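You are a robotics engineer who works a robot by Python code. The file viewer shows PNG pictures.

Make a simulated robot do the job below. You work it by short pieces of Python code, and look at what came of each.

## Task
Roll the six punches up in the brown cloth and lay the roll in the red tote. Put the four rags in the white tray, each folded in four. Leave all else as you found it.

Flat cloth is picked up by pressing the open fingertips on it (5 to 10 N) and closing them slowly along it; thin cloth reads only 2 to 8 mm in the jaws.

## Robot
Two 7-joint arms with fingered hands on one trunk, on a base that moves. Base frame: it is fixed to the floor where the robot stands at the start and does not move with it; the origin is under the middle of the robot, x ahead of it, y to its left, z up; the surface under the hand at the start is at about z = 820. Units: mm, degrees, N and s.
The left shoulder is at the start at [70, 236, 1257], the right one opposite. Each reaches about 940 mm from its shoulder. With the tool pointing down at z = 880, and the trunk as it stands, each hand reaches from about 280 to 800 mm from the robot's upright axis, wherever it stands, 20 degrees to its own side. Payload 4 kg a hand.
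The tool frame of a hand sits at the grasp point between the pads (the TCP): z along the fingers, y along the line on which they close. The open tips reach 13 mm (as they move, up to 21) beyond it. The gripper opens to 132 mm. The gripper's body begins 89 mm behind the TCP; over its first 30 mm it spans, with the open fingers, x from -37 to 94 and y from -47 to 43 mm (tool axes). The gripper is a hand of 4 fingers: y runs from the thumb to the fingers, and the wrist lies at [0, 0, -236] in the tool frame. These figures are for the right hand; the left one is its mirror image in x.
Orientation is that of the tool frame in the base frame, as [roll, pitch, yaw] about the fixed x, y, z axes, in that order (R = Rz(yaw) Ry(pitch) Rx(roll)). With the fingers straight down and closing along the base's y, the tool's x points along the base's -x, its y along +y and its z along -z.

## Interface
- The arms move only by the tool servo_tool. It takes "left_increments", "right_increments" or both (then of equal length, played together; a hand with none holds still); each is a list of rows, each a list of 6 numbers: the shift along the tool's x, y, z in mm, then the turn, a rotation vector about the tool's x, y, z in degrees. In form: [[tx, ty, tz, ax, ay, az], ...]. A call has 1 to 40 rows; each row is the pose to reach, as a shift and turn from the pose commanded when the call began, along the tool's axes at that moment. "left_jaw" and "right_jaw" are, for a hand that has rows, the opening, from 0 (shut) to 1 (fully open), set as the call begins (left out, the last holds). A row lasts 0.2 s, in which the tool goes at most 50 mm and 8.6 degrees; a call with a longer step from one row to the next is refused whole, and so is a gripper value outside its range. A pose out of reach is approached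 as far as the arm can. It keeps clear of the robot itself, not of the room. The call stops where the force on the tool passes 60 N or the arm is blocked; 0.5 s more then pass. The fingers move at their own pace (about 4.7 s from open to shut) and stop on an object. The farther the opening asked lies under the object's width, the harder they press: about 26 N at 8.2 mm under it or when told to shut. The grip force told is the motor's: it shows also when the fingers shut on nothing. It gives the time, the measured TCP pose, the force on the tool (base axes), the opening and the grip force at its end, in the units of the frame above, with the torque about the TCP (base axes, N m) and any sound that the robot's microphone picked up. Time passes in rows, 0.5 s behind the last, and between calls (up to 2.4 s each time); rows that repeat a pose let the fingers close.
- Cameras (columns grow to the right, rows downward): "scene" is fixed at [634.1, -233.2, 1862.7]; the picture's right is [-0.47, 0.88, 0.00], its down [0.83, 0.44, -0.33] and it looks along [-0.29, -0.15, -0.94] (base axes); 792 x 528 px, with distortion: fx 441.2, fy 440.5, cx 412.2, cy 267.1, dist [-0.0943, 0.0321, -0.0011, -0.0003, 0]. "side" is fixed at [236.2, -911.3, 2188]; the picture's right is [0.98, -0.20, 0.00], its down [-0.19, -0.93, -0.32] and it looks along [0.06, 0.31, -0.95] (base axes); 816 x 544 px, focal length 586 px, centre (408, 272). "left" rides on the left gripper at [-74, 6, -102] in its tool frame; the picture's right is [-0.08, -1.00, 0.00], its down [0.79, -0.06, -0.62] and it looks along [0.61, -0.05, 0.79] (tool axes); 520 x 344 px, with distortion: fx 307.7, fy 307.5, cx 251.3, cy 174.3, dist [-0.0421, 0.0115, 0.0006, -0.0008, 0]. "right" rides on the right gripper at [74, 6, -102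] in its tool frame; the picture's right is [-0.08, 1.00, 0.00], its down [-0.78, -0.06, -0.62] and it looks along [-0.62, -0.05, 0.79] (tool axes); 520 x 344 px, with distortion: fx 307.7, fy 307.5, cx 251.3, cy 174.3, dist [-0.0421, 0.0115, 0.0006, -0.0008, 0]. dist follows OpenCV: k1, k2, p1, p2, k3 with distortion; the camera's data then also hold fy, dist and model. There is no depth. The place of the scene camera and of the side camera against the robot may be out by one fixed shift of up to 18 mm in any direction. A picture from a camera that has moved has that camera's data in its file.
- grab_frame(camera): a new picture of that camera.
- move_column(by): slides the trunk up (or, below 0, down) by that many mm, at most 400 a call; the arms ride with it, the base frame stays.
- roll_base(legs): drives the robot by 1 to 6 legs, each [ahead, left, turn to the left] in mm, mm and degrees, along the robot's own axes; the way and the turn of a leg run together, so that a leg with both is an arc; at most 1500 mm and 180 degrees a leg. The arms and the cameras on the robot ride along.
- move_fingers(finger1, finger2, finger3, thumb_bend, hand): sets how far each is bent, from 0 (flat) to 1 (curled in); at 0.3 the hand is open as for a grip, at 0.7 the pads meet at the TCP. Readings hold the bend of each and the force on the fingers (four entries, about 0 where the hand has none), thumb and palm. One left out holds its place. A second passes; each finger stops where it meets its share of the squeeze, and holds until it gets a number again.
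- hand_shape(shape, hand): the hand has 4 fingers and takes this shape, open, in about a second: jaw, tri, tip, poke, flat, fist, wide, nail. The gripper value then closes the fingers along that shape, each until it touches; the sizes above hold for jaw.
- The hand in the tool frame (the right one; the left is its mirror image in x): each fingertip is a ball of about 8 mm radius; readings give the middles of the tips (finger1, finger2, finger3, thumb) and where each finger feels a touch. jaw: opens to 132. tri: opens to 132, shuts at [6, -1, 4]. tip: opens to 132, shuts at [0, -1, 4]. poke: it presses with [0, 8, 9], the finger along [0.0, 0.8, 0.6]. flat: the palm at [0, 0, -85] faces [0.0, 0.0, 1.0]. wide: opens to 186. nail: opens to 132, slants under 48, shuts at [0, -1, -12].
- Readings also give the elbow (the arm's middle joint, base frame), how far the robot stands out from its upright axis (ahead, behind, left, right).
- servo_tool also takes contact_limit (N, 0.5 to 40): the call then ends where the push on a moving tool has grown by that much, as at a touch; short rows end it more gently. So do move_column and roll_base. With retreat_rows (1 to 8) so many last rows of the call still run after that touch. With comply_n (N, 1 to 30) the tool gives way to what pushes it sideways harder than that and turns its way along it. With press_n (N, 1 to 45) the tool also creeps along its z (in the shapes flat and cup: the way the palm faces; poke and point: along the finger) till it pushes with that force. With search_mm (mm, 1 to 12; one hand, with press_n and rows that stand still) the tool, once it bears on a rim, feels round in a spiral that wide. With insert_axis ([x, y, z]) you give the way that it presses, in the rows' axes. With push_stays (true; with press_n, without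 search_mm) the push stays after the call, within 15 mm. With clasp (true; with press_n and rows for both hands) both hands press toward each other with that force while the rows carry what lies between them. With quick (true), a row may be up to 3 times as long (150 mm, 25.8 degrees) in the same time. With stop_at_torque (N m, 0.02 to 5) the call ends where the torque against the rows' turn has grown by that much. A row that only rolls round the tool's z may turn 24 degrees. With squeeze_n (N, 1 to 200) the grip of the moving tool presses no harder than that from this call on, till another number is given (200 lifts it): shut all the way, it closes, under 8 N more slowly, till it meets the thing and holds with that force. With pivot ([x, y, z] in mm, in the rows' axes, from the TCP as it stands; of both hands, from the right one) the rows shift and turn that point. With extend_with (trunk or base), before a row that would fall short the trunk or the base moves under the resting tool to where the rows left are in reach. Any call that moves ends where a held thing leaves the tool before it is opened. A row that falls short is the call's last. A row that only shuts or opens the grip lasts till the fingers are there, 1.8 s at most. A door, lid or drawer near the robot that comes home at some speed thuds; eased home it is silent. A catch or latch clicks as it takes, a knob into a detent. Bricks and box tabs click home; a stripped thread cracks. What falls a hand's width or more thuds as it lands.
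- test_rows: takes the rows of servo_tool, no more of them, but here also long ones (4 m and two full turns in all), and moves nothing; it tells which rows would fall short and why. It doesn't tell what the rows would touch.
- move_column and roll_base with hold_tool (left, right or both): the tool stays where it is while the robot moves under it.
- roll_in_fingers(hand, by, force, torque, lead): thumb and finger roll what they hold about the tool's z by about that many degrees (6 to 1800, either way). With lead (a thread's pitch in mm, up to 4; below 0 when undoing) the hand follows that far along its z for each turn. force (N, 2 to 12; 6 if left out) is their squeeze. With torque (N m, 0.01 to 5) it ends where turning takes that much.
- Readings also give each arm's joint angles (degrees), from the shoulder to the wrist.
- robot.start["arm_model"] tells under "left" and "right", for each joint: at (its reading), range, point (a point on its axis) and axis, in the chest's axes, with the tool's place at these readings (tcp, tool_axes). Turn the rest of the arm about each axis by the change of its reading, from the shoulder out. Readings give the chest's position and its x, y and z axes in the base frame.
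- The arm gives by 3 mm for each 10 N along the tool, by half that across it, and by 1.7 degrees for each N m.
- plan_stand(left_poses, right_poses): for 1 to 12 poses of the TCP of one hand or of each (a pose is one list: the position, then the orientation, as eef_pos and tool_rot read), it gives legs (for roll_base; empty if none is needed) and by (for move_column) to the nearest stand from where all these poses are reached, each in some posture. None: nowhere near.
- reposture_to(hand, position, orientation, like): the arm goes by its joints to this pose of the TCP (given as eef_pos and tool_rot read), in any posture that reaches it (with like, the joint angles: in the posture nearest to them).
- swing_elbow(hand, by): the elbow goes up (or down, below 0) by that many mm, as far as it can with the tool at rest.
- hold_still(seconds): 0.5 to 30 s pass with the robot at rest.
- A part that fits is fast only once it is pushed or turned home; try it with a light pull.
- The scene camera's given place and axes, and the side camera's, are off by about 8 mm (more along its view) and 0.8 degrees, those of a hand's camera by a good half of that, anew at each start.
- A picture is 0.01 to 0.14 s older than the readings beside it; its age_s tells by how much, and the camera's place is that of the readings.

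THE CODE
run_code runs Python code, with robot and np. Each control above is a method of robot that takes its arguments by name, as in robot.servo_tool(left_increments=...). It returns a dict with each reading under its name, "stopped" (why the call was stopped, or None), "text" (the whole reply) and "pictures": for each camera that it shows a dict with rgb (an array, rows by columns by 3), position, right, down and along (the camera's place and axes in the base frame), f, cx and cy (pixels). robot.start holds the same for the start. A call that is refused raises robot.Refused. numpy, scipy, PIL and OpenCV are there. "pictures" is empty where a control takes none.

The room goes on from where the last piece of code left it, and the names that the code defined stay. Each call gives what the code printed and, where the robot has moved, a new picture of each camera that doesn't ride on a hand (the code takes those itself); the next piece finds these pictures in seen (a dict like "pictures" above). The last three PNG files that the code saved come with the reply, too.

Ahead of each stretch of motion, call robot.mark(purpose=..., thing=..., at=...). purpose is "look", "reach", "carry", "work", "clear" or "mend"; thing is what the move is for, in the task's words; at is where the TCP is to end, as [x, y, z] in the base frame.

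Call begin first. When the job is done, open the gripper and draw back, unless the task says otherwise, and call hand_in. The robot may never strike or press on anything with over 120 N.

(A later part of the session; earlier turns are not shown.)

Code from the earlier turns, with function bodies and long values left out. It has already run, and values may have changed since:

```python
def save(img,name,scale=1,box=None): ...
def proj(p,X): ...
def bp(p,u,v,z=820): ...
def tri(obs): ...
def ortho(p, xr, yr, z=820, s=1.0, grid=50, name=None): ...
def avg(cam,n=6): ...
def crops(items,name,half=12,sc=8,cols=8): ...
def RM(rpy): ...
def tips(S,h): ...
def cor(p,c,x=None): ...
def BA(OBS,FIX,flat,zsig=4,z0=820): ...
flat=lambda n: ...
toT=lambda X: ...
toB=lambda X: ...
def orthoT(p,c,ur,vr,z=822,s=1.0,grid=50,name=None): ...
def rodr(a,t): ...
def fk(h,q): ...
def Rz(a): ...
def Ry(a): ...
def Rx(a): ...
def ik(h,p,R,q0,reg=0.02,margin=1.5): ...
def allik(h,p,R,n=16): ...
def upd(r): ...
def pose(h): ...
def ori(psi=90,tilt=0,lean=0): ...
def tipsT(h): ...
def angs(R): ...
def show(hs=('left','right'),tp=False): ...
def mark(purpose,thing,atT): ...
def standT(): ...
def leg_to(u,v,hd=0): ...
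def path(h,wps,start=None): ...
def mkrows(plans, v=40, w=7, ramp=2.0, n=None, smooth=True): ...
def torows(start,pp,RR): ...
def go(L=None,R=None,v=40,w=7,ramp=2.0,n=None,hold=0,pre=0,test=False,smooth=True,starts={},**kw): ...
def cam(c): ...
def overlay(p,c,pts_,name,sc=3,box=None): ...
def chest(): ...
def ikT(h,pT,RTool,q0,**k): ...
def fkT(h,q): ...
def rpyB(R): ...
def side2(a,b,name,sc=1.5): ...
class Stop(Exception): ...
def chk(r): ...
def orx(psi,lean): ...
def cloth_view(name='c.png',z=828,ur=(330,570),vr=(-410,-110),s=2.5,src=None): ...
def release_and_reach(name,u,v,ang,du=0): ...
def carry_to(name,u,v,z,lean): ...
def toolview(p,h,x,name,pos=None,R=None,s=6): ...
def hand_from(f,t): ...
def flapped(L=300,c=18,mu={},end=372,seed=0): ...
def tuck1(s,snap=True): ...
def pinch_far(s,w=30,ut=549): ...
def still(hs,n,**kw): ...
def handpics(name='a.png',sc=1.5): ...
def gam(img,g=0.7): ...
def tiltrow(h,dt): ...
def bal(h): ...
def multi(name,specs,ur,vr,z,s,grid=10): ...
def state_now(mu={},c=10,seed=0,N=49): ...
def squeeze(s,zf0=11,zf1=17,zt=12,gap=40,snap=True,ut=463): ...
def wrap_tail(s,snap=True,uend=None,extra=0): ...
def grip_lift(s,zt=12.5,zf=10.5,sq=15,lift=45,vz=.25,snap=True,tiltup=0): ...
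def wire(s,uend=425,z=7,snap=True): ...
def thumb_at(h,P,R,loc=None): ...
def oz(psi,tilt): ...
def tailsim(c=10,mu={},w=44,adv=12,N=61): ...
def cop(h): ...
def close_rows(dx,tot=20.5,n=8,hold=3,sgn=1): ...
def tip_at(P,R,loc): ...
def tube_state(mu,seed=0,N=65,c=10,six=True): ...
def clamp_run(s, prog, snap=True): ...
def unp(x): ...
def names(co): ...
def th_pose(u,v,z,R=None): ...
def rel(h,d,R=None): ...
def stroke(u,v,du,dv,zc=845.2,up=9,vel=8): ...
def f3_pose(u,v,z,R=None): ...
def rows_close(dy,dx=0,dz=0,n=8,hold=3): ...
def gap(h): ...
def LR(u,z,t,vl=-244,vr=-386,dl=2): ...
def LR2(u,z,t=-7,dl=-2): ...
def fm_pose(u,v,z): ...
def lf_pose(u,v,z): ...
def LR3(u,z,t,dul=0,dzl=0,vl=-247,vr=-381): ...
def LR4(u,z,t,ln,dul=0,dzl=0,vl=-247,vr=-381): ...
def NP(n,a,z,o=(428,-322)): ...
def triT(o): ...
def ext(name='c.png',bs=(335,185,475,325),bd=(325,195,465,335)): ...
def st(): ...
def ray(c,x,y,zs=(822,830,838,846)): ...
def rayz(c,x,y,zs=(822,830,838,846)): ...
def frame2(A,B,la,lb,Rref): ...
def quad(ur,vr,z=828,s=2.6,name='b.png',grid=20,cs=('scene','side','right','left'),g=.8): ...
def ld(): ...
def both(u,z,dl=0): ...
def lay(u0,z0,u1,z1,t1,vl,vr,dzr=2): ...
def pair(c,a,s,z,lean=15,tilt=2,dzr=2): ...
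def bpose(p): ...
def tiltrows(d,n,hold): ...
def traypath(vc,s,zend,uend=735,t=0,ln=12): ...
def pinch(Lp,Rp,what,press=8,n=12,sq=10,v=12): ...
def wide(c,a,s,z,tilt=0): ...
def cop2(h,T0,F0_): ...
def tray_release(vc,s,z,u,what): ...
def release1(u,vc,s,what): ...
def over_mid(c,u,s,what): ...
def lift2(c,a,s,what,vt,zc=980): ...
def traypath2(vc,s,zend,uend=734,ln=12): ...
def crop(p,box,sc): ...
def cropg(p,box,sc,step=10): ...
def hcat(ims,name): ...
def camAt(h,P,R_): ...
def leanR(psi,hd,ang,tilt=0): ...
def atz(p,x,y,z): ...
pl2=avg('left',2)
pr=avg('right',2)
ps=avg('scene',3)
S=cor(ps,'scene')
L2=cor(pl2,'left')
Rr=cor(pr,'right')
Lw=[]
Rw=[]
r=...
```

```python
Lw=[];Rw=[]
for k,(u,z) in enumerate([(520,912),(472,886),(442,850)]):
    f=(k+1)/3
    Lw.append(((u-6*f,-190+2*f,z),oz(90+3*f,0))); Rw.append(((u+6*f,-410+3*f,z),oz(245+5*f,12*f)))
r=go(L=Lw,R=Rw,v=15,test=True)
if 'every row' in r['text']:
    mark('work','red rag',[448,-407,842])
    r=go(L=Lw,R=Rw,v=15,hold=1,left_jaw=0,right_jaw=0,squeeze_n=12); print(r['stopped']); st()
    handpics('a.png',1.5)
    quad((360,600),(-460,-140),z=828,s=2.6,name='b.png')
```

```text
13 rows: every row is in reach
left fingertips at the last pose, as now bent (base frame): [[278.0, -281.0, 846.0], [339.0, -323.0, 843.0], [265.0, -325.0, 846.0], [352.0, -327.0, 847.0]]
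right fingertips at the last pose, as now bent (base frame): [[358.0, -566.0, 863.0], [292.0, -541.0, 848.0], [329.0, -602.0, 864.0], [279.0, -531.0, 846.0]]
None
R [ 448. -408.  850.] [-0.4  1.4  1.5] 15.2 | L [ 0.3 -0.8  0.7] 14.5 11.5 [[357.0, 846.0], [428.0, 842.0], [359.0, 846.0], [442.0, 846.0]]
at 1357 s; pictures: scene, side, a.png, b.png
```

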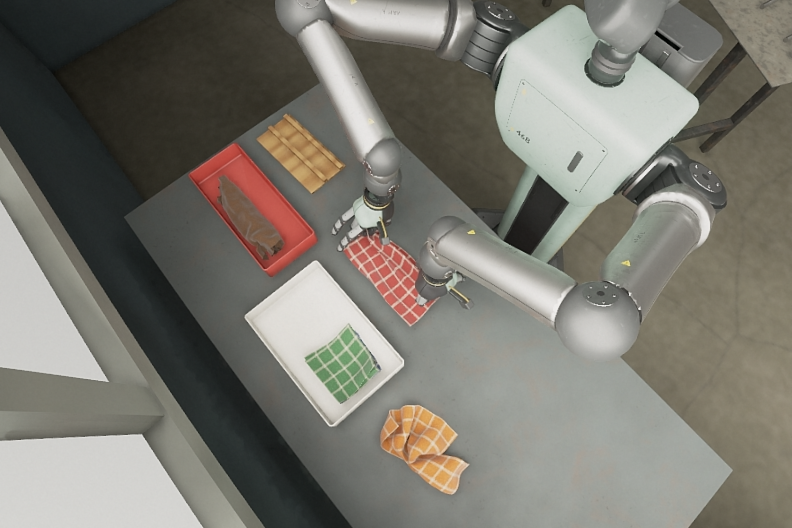

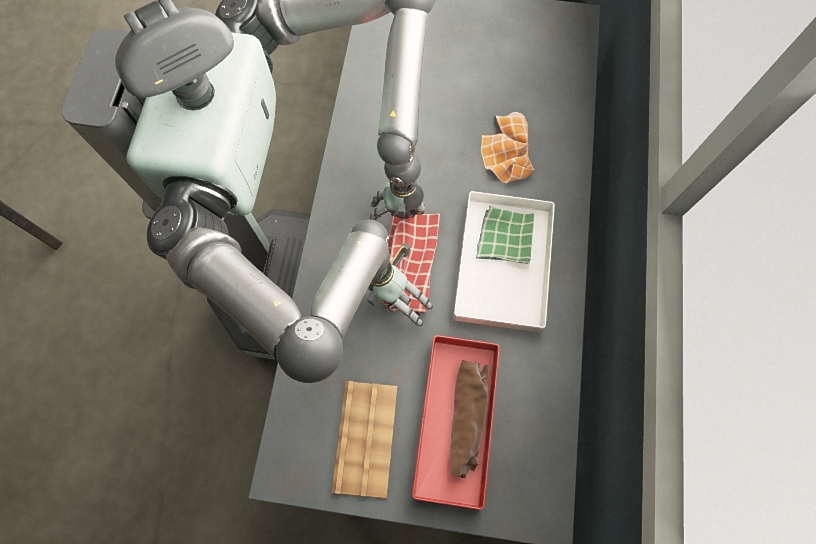

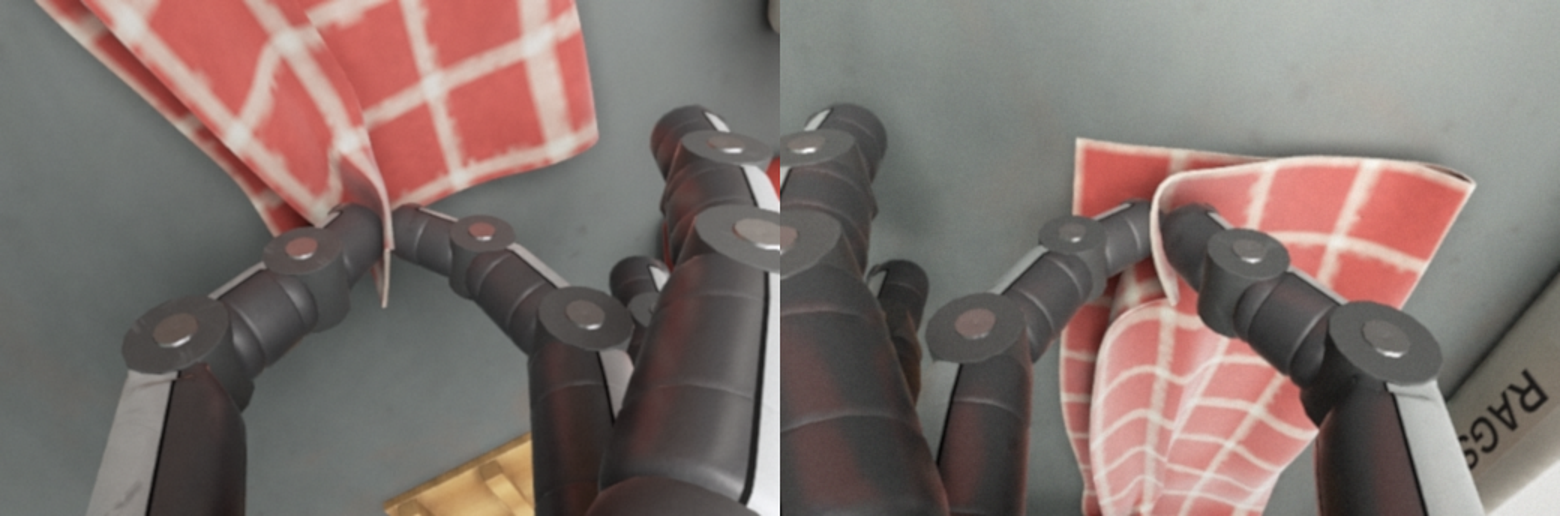

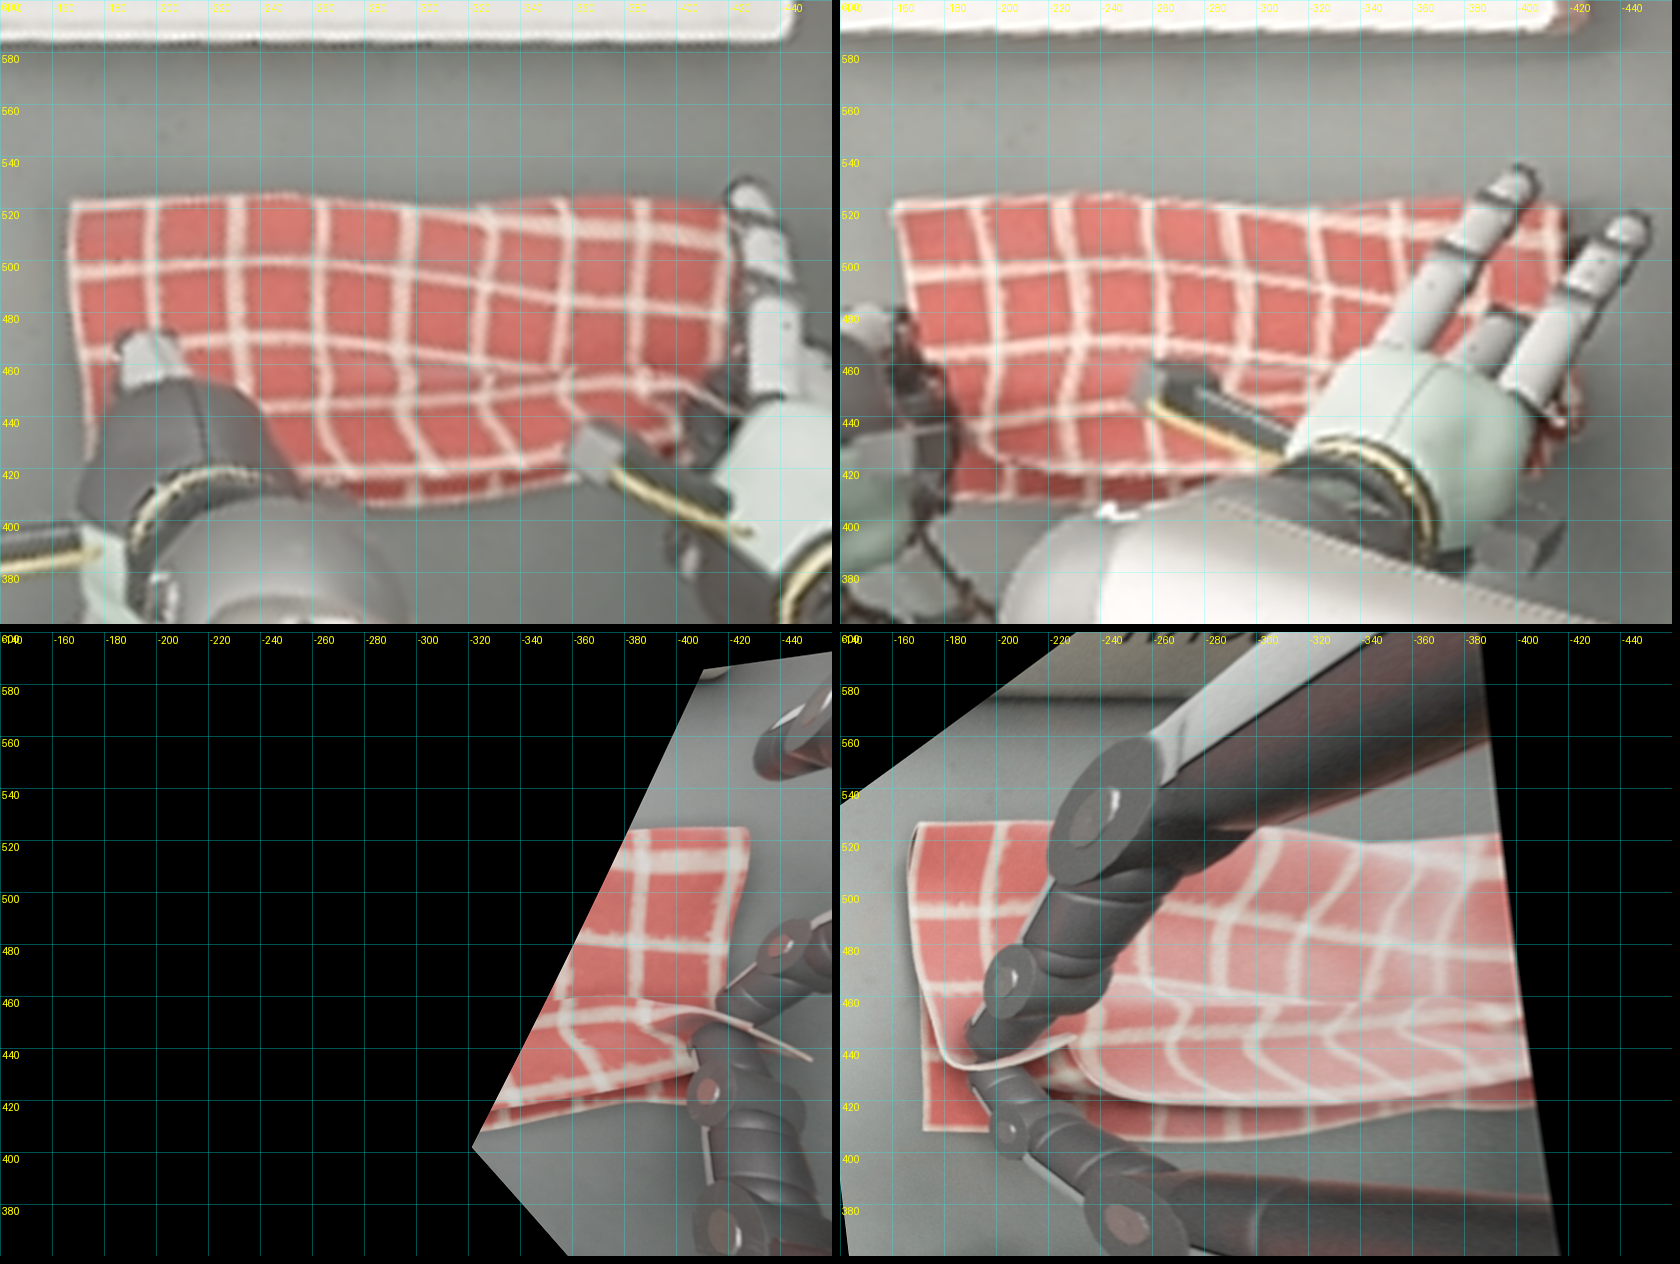

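```python
Lw=[];Rw=[]
for u,z,f in [(480,895,0.8),(535,915,0.4),(568,895,0.2),(566,878,0.2),(520,872,0.5),(470,862,0.9),(446,850,1)]:
    Lw.append(((u-6*f,-189+1*f,z),oz(93,0))); Rw.append(((u+6*f,-408+1*f,z),oz(250,12)))
r=go(L=Lw,R=Rw,v=16,test=True)
if 'every row' in r['text']:
    mark('work','red rag',[452,-407,842])
    r=go(L=Lw,R=Rw,v=16,hold=1,left_jaw=0,right_jaw=0,squeeze_n=12); print(r['stopped']); st()
    handpics('a.png',1.5)
    quad((360,600),(-460,-140),z=828,s=2.6,name='b.png')
```

```text
22 rows: every row is in reach
left fingertips at the last pose, as now bent (base frame): [[282.0, -281.0, 846.0], [343.0, -324.0, 843.0], [269.0, -325.0, 847.0], [356.0, -328.0, 847.0]]
right fingertips at the last pose, as now bent (base frame): [[362.0, -567.0, 862.0], [296.0, -542.0, 848.0], [333.0, -602.0, 863.0], [283.0, -532.0, 845.0]]
None
R [ 452. -407.  850.] [-0.3  1.4  1.6] 15.2 | L [ 0.3 -0.8  0.3] 14.5 11.8 [[361.0, 846.0], [432.0, 843.0], [362.0, 846.0], [446.0, 846.0]]
at 1361 s; pictures: scene, side, a.png, b.png
```

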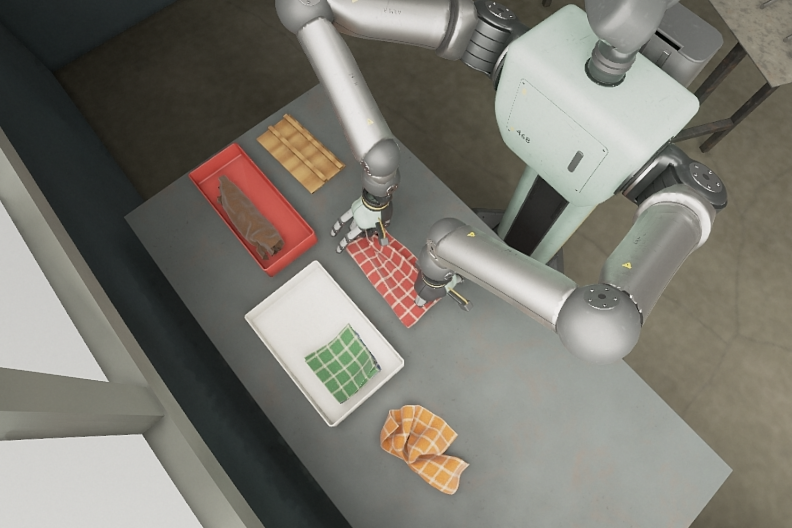

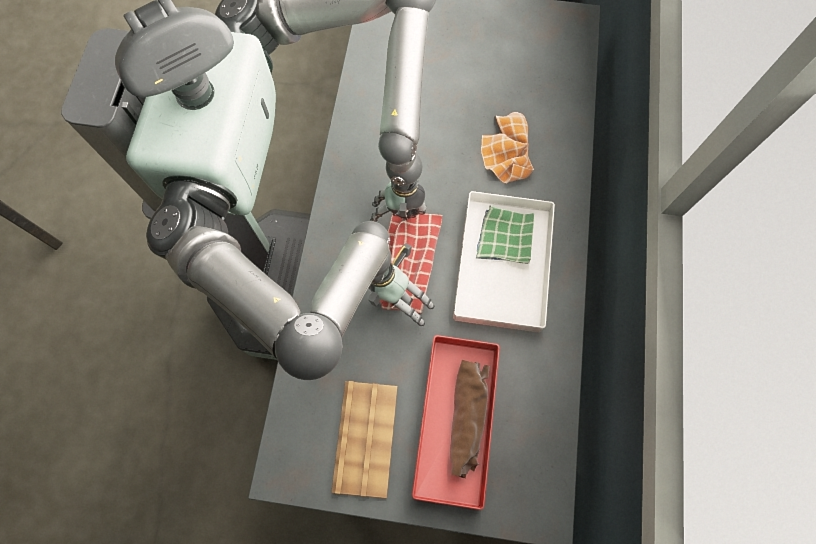

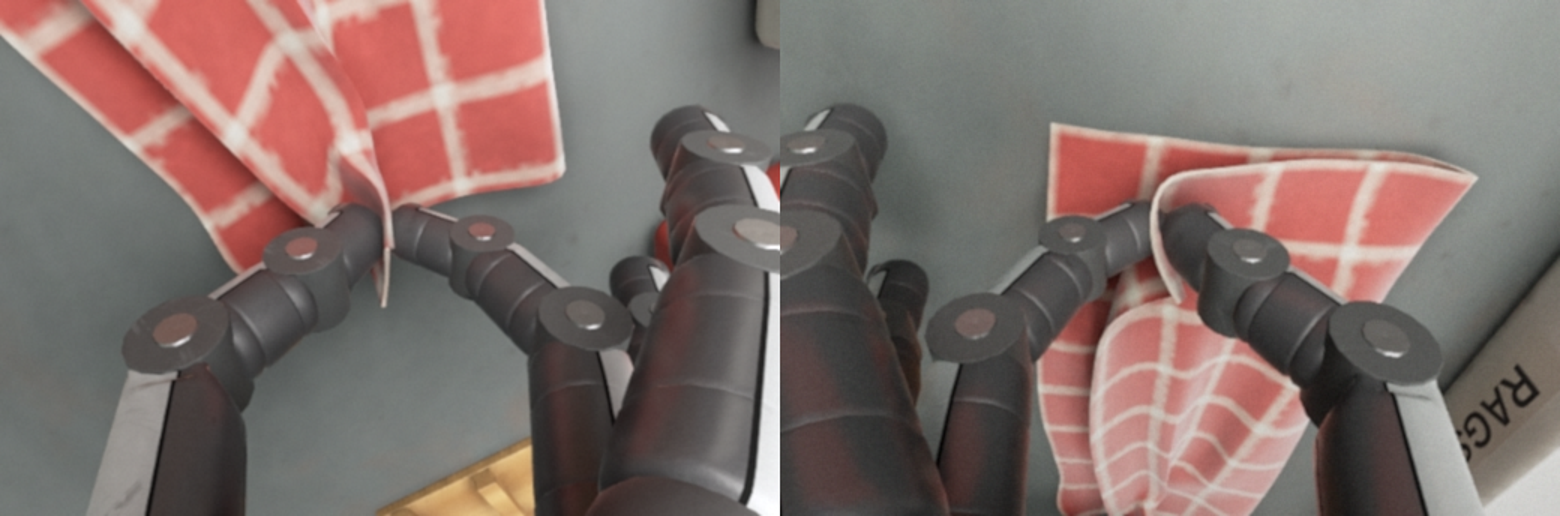

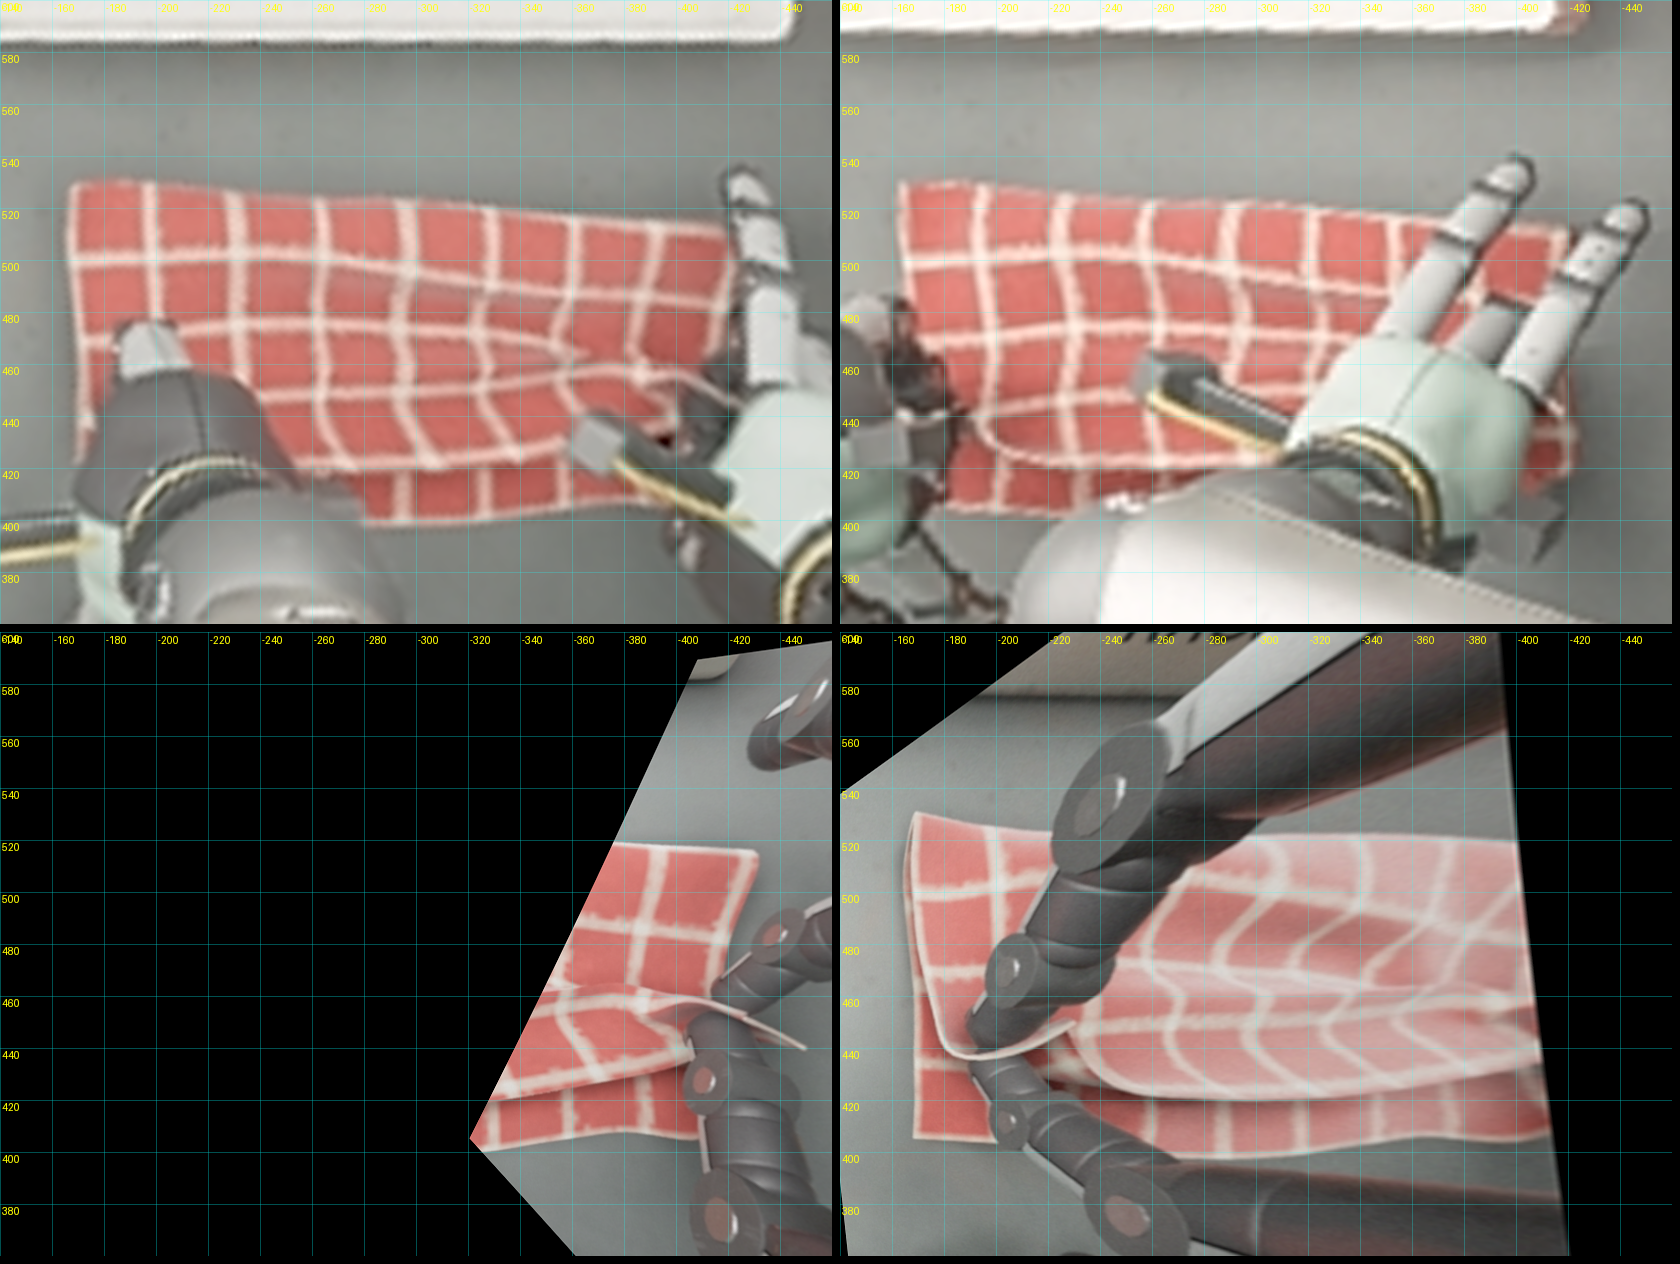

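```python
mark('clear','red rag',[405,-435,880])
r=go(L=[((434,-188,846),oz(93,0)),((428,-186,846),oz(93,0))],R=[((444,-407,846),oz(250,12)),((434,-408,845),oz(250,12))],n=4,hold=2,left_jaw=0.16,right_jaw=0.16); print(r['stopped'])
Lw=[((408,-180,848),oz(93,0)),((388,-165,858),oz(96,0)),((385,-150,890),oz(105,0))]
Rw=[((410,-413,846),oz(250,12)),((392,-425,856),oz(246,10)),((390,-440,890),oz(236,4))]
r=go(L=Lw,R=Rw,v=14,test=True)
r=go(L=Lw,R=Rw,v=14); print(r['stopped']); st()
handpics('a.png',1.5)
quad((360,600),(-460,-140),z=828,s=2.6,name='b.png')
```

```text
None
9 rows: every row is in reach
left fingertips at the last pose, as now bent (base frame): [[213.0, -241.0, 899.0], [292.0, -270.0, 885.0], [206.0, -286.0, 902.0], [331.0, -273.0, 887.0]]
right fingertips at the last pose, as now bent (base frame): [[297.0, -613.0, 909.0], [230.0, -561.0, 886.0], [260.0, -641.0, 909.0], [207.0, -530.0, 884.0]]
None
R [ 390. -440.  890.] [-0.6  1.   1.4] 39.2 | L [-0.   0.1  0.4] 38.5 0.1 [[282.0, 900.0], [366.0, 885.0], [291.0, 902.0], [403.0, 887.0]]
at 1365 s; pictures: scene, side, a.png, b.png
```

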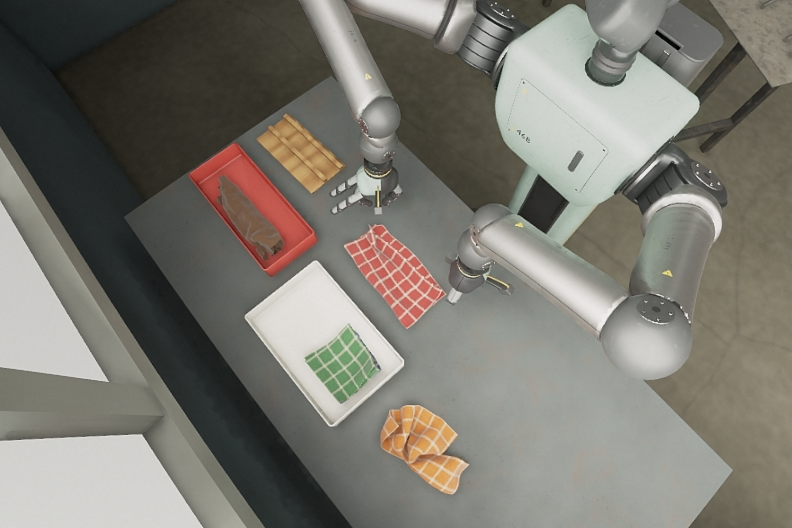

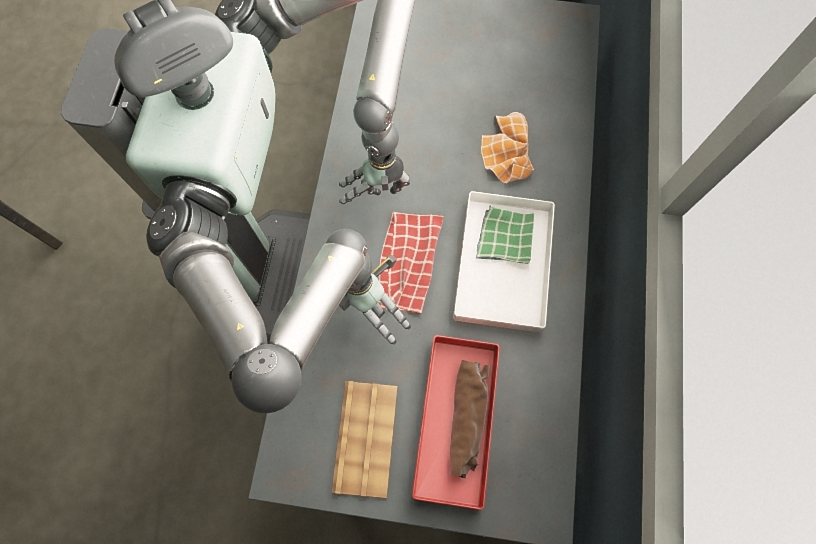

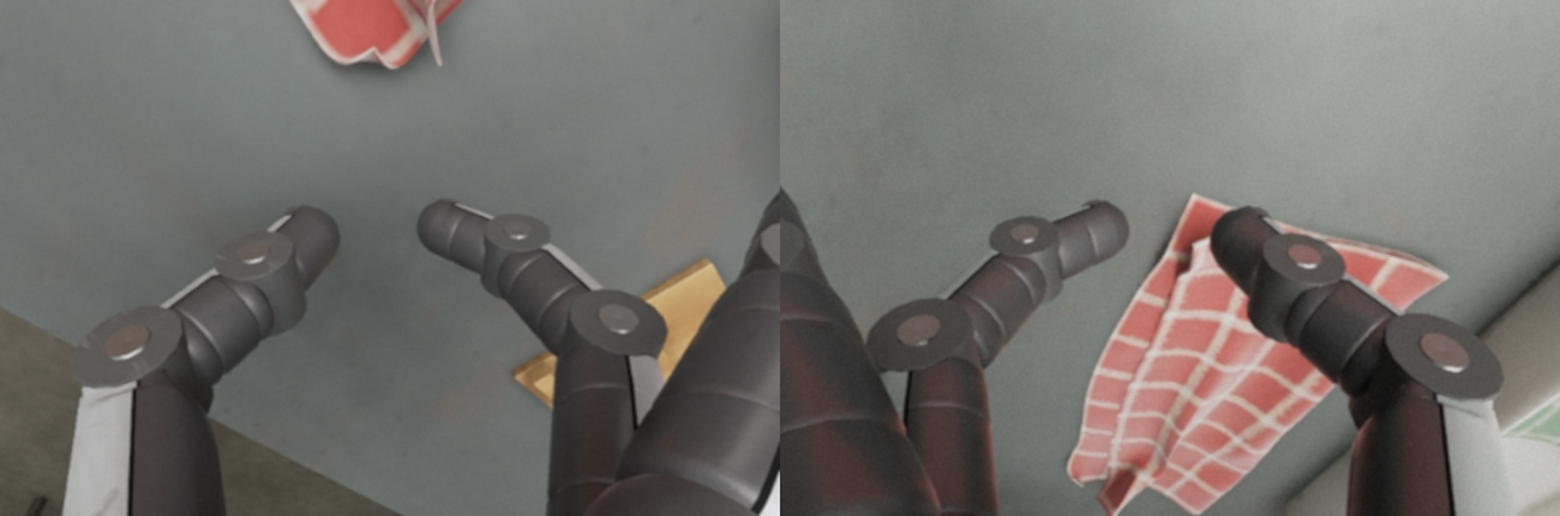

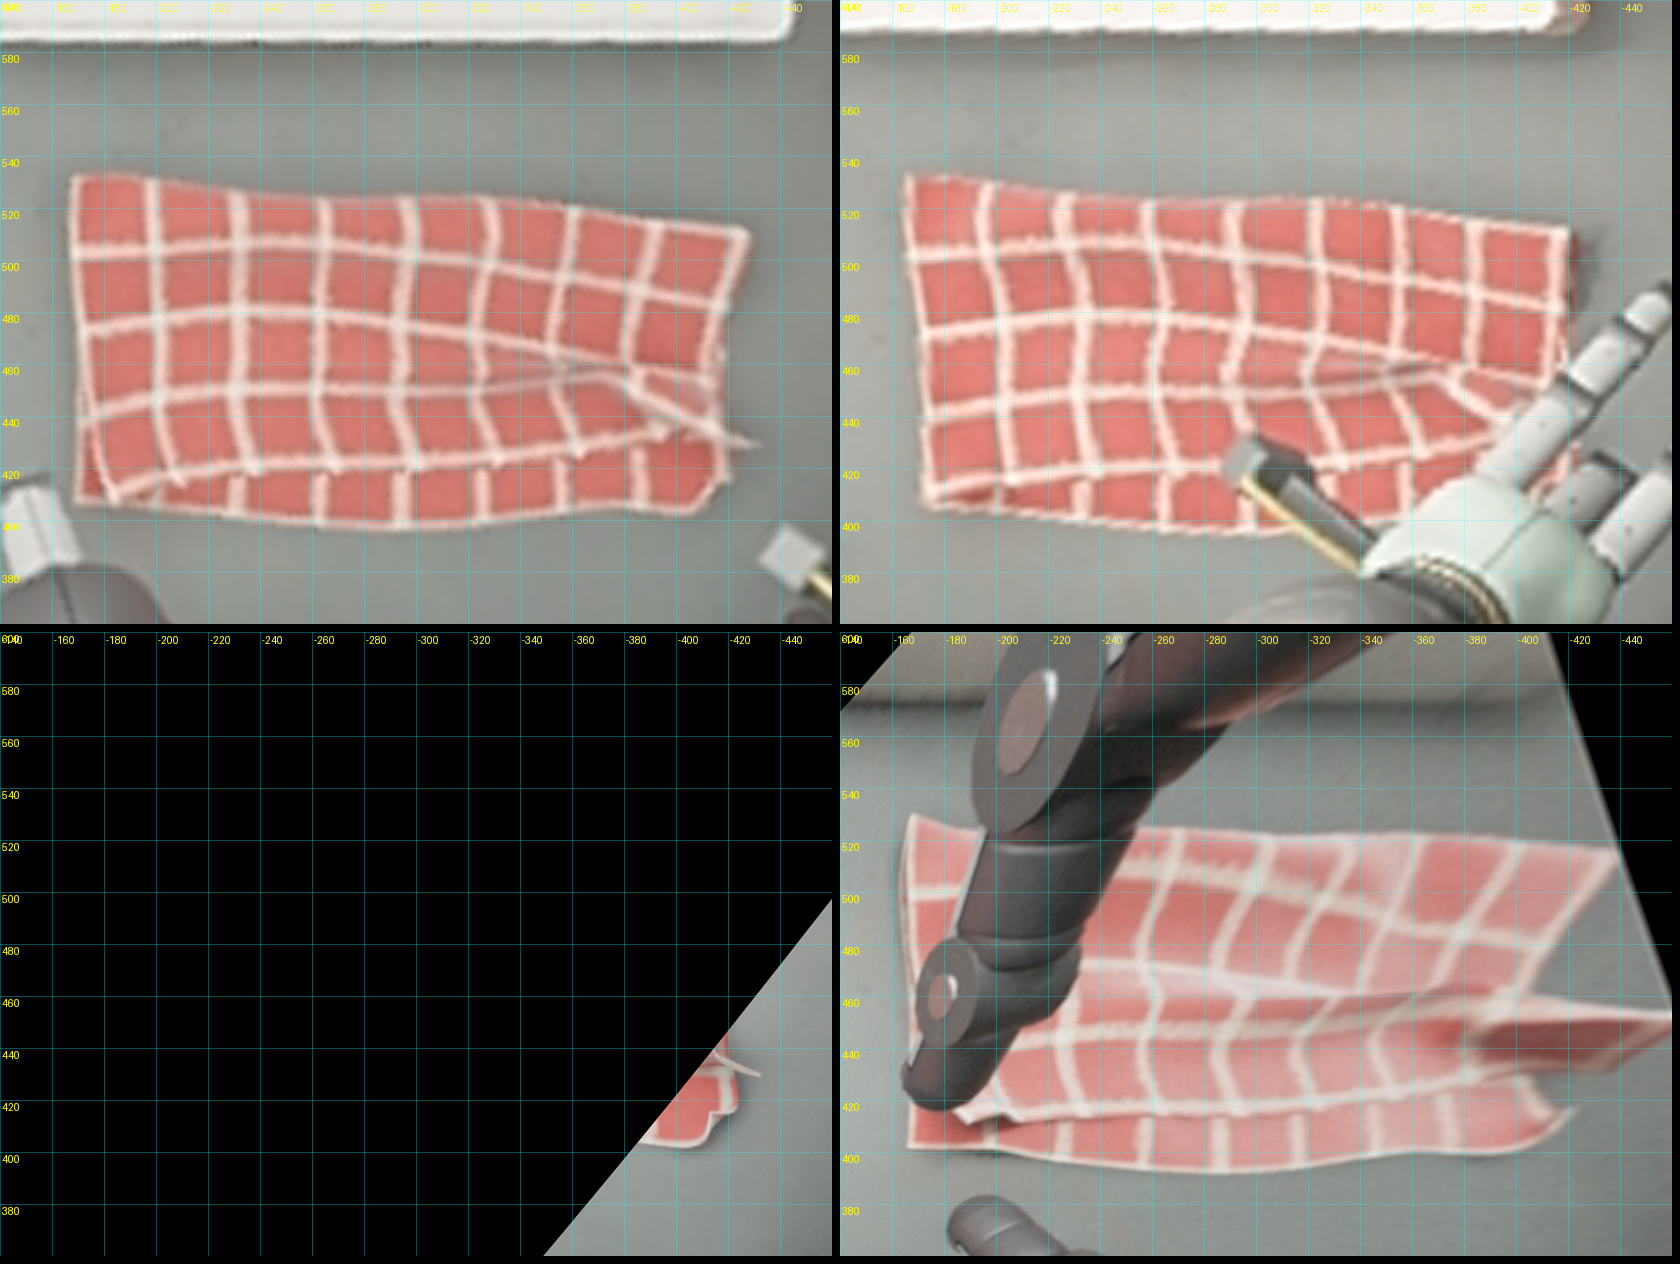

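```python
pl2=avg('left',4); pr=avg('right',4); ps=avg('scene',6); pd=avg('side',6)
hcat([cropg(pr,(180,0,320,60),7,20),cropg(pl2,(175,270,285,344),8,20)],'a.png')
hcat([cropg(ps,(335,215,405,285),13),cropg(pd,(370,265,435,325),14)],'b.png')
```

```text
at 1365 s; pictures: a.png, b.png
```

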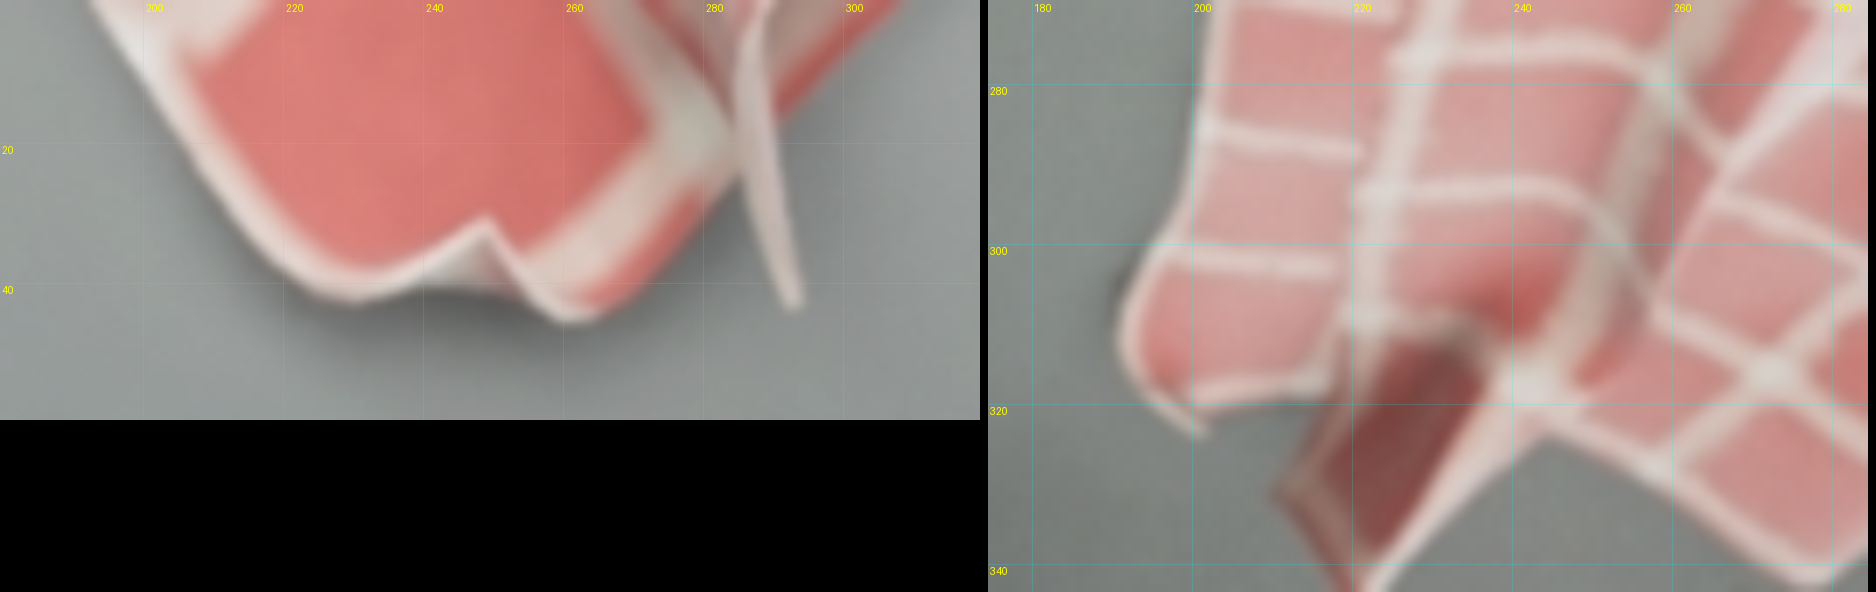

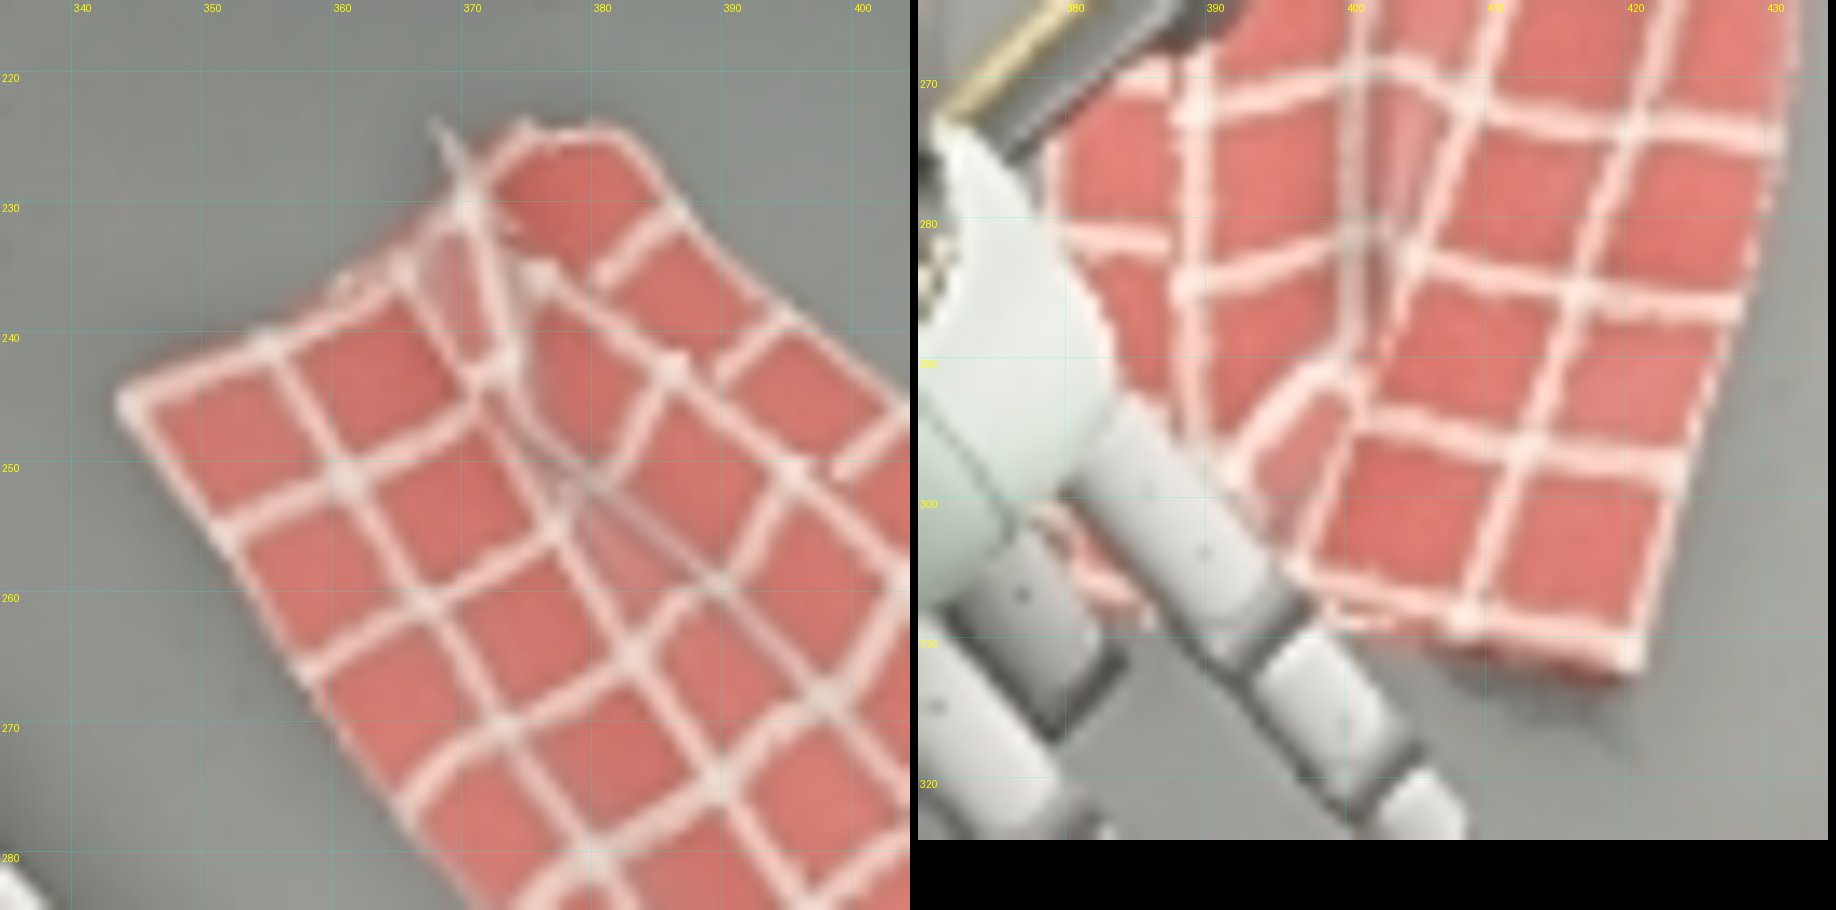

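```python
RLs=leanR(166,180,22,0); RRs=leanR(194,0,14,0)
Lw=[((395,-205,897),leanR(125,160,8)),((412,-315,888),leanR(155,180,18)),((432,-368,868),RLs),((436,-373,852),RLs)]
Rw=[((440,-428,897),leanR(220,0,5)),((492,-402,886),leanR(200,0,12)),((499,-396,866),RRs),((499,-396,852),RRs)]
r=go(L=Lw,R=Rw,v=26,test=True)
if 'every row' in r['text']:
    mark('mend','red rag',[499,-396,836])
    r=go(L=Lw,R=Rw,v=26,hold=1,left_jaw=0.08,right_jaw=0.08); print(r['stopped']); show(tp=True)
    handpics('a.png',1.5)
    quad((380,540),(-450,-310),z=832,s=4,name='b.png',cs=('right','left'))
```

```text
13 rows: every row is in reach
left fingertips at the last pose, as now bent (base frame): [[210.0, -570.0, 844.0], [276.0, -516.0, 846.0], [243.0, -596.0, 862.0], [296.0, -483.0, 851.0]]
right fingertips at the last pose, as now bent (base frame): [[350.0, -645.0, 852.0], [333.0, -559.0, 846.0], [305.0, -642.0, 863.0], [337.0, -521.0, 849.0]]
None
left T [ 436.6 -373.7  851.6] psi,tilt,lean [166.  -22.    0.1] F [0.4 0.1 0.4] w 10.5 g 0.1 ff [0.0, 0.0, 0.0, 0.1, 0.0, 0.0] q [ 105.  -23. -111.   94.  -72.   -8.  103.]
   tips [[-23.2, 102.9, -11.7], [0.0, 12.7, 5.3], [23.1, 101.2, -10.8], [-0.2, -15.1, 3.6]] bend [0.01, 0.67, 0.02, 0.66] T [[388.3, -467.9, 844.5], [435.7, -386.0, 845.5], [430.6, -477.5, 860.6], [441.2, -359.0, 849.6]]
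right T [ 504.  -398.1  856.4] psi,tilt,lean [-165.    13.1   -1.8] F [ 8.6 -3.1 11.1] w 10.9 g 0.0 ff [16.7, 0.1, 0.0, 0.0, 0.1, 0.1] q [ 108.   28. -124.   97.  -70.   24. -130.]
   tips [[22.7, 110.1, -19.9], [0.6, 14.1, 4.8], [-22.8, 102.9, -11.6], [-0.3, -15.2, 3.5]] bend [0.0, 0.67, 0.0, 0.67] T [[557.7, -498.3, 867.4], [507.1, -411.7, 851.2], [511.2, -503.0, 869.9], [499.1, -383.6, 853.5]]
t 1368.4 stopped None []
at 1368 s; pictures: scene, side, a.png, b.png
```

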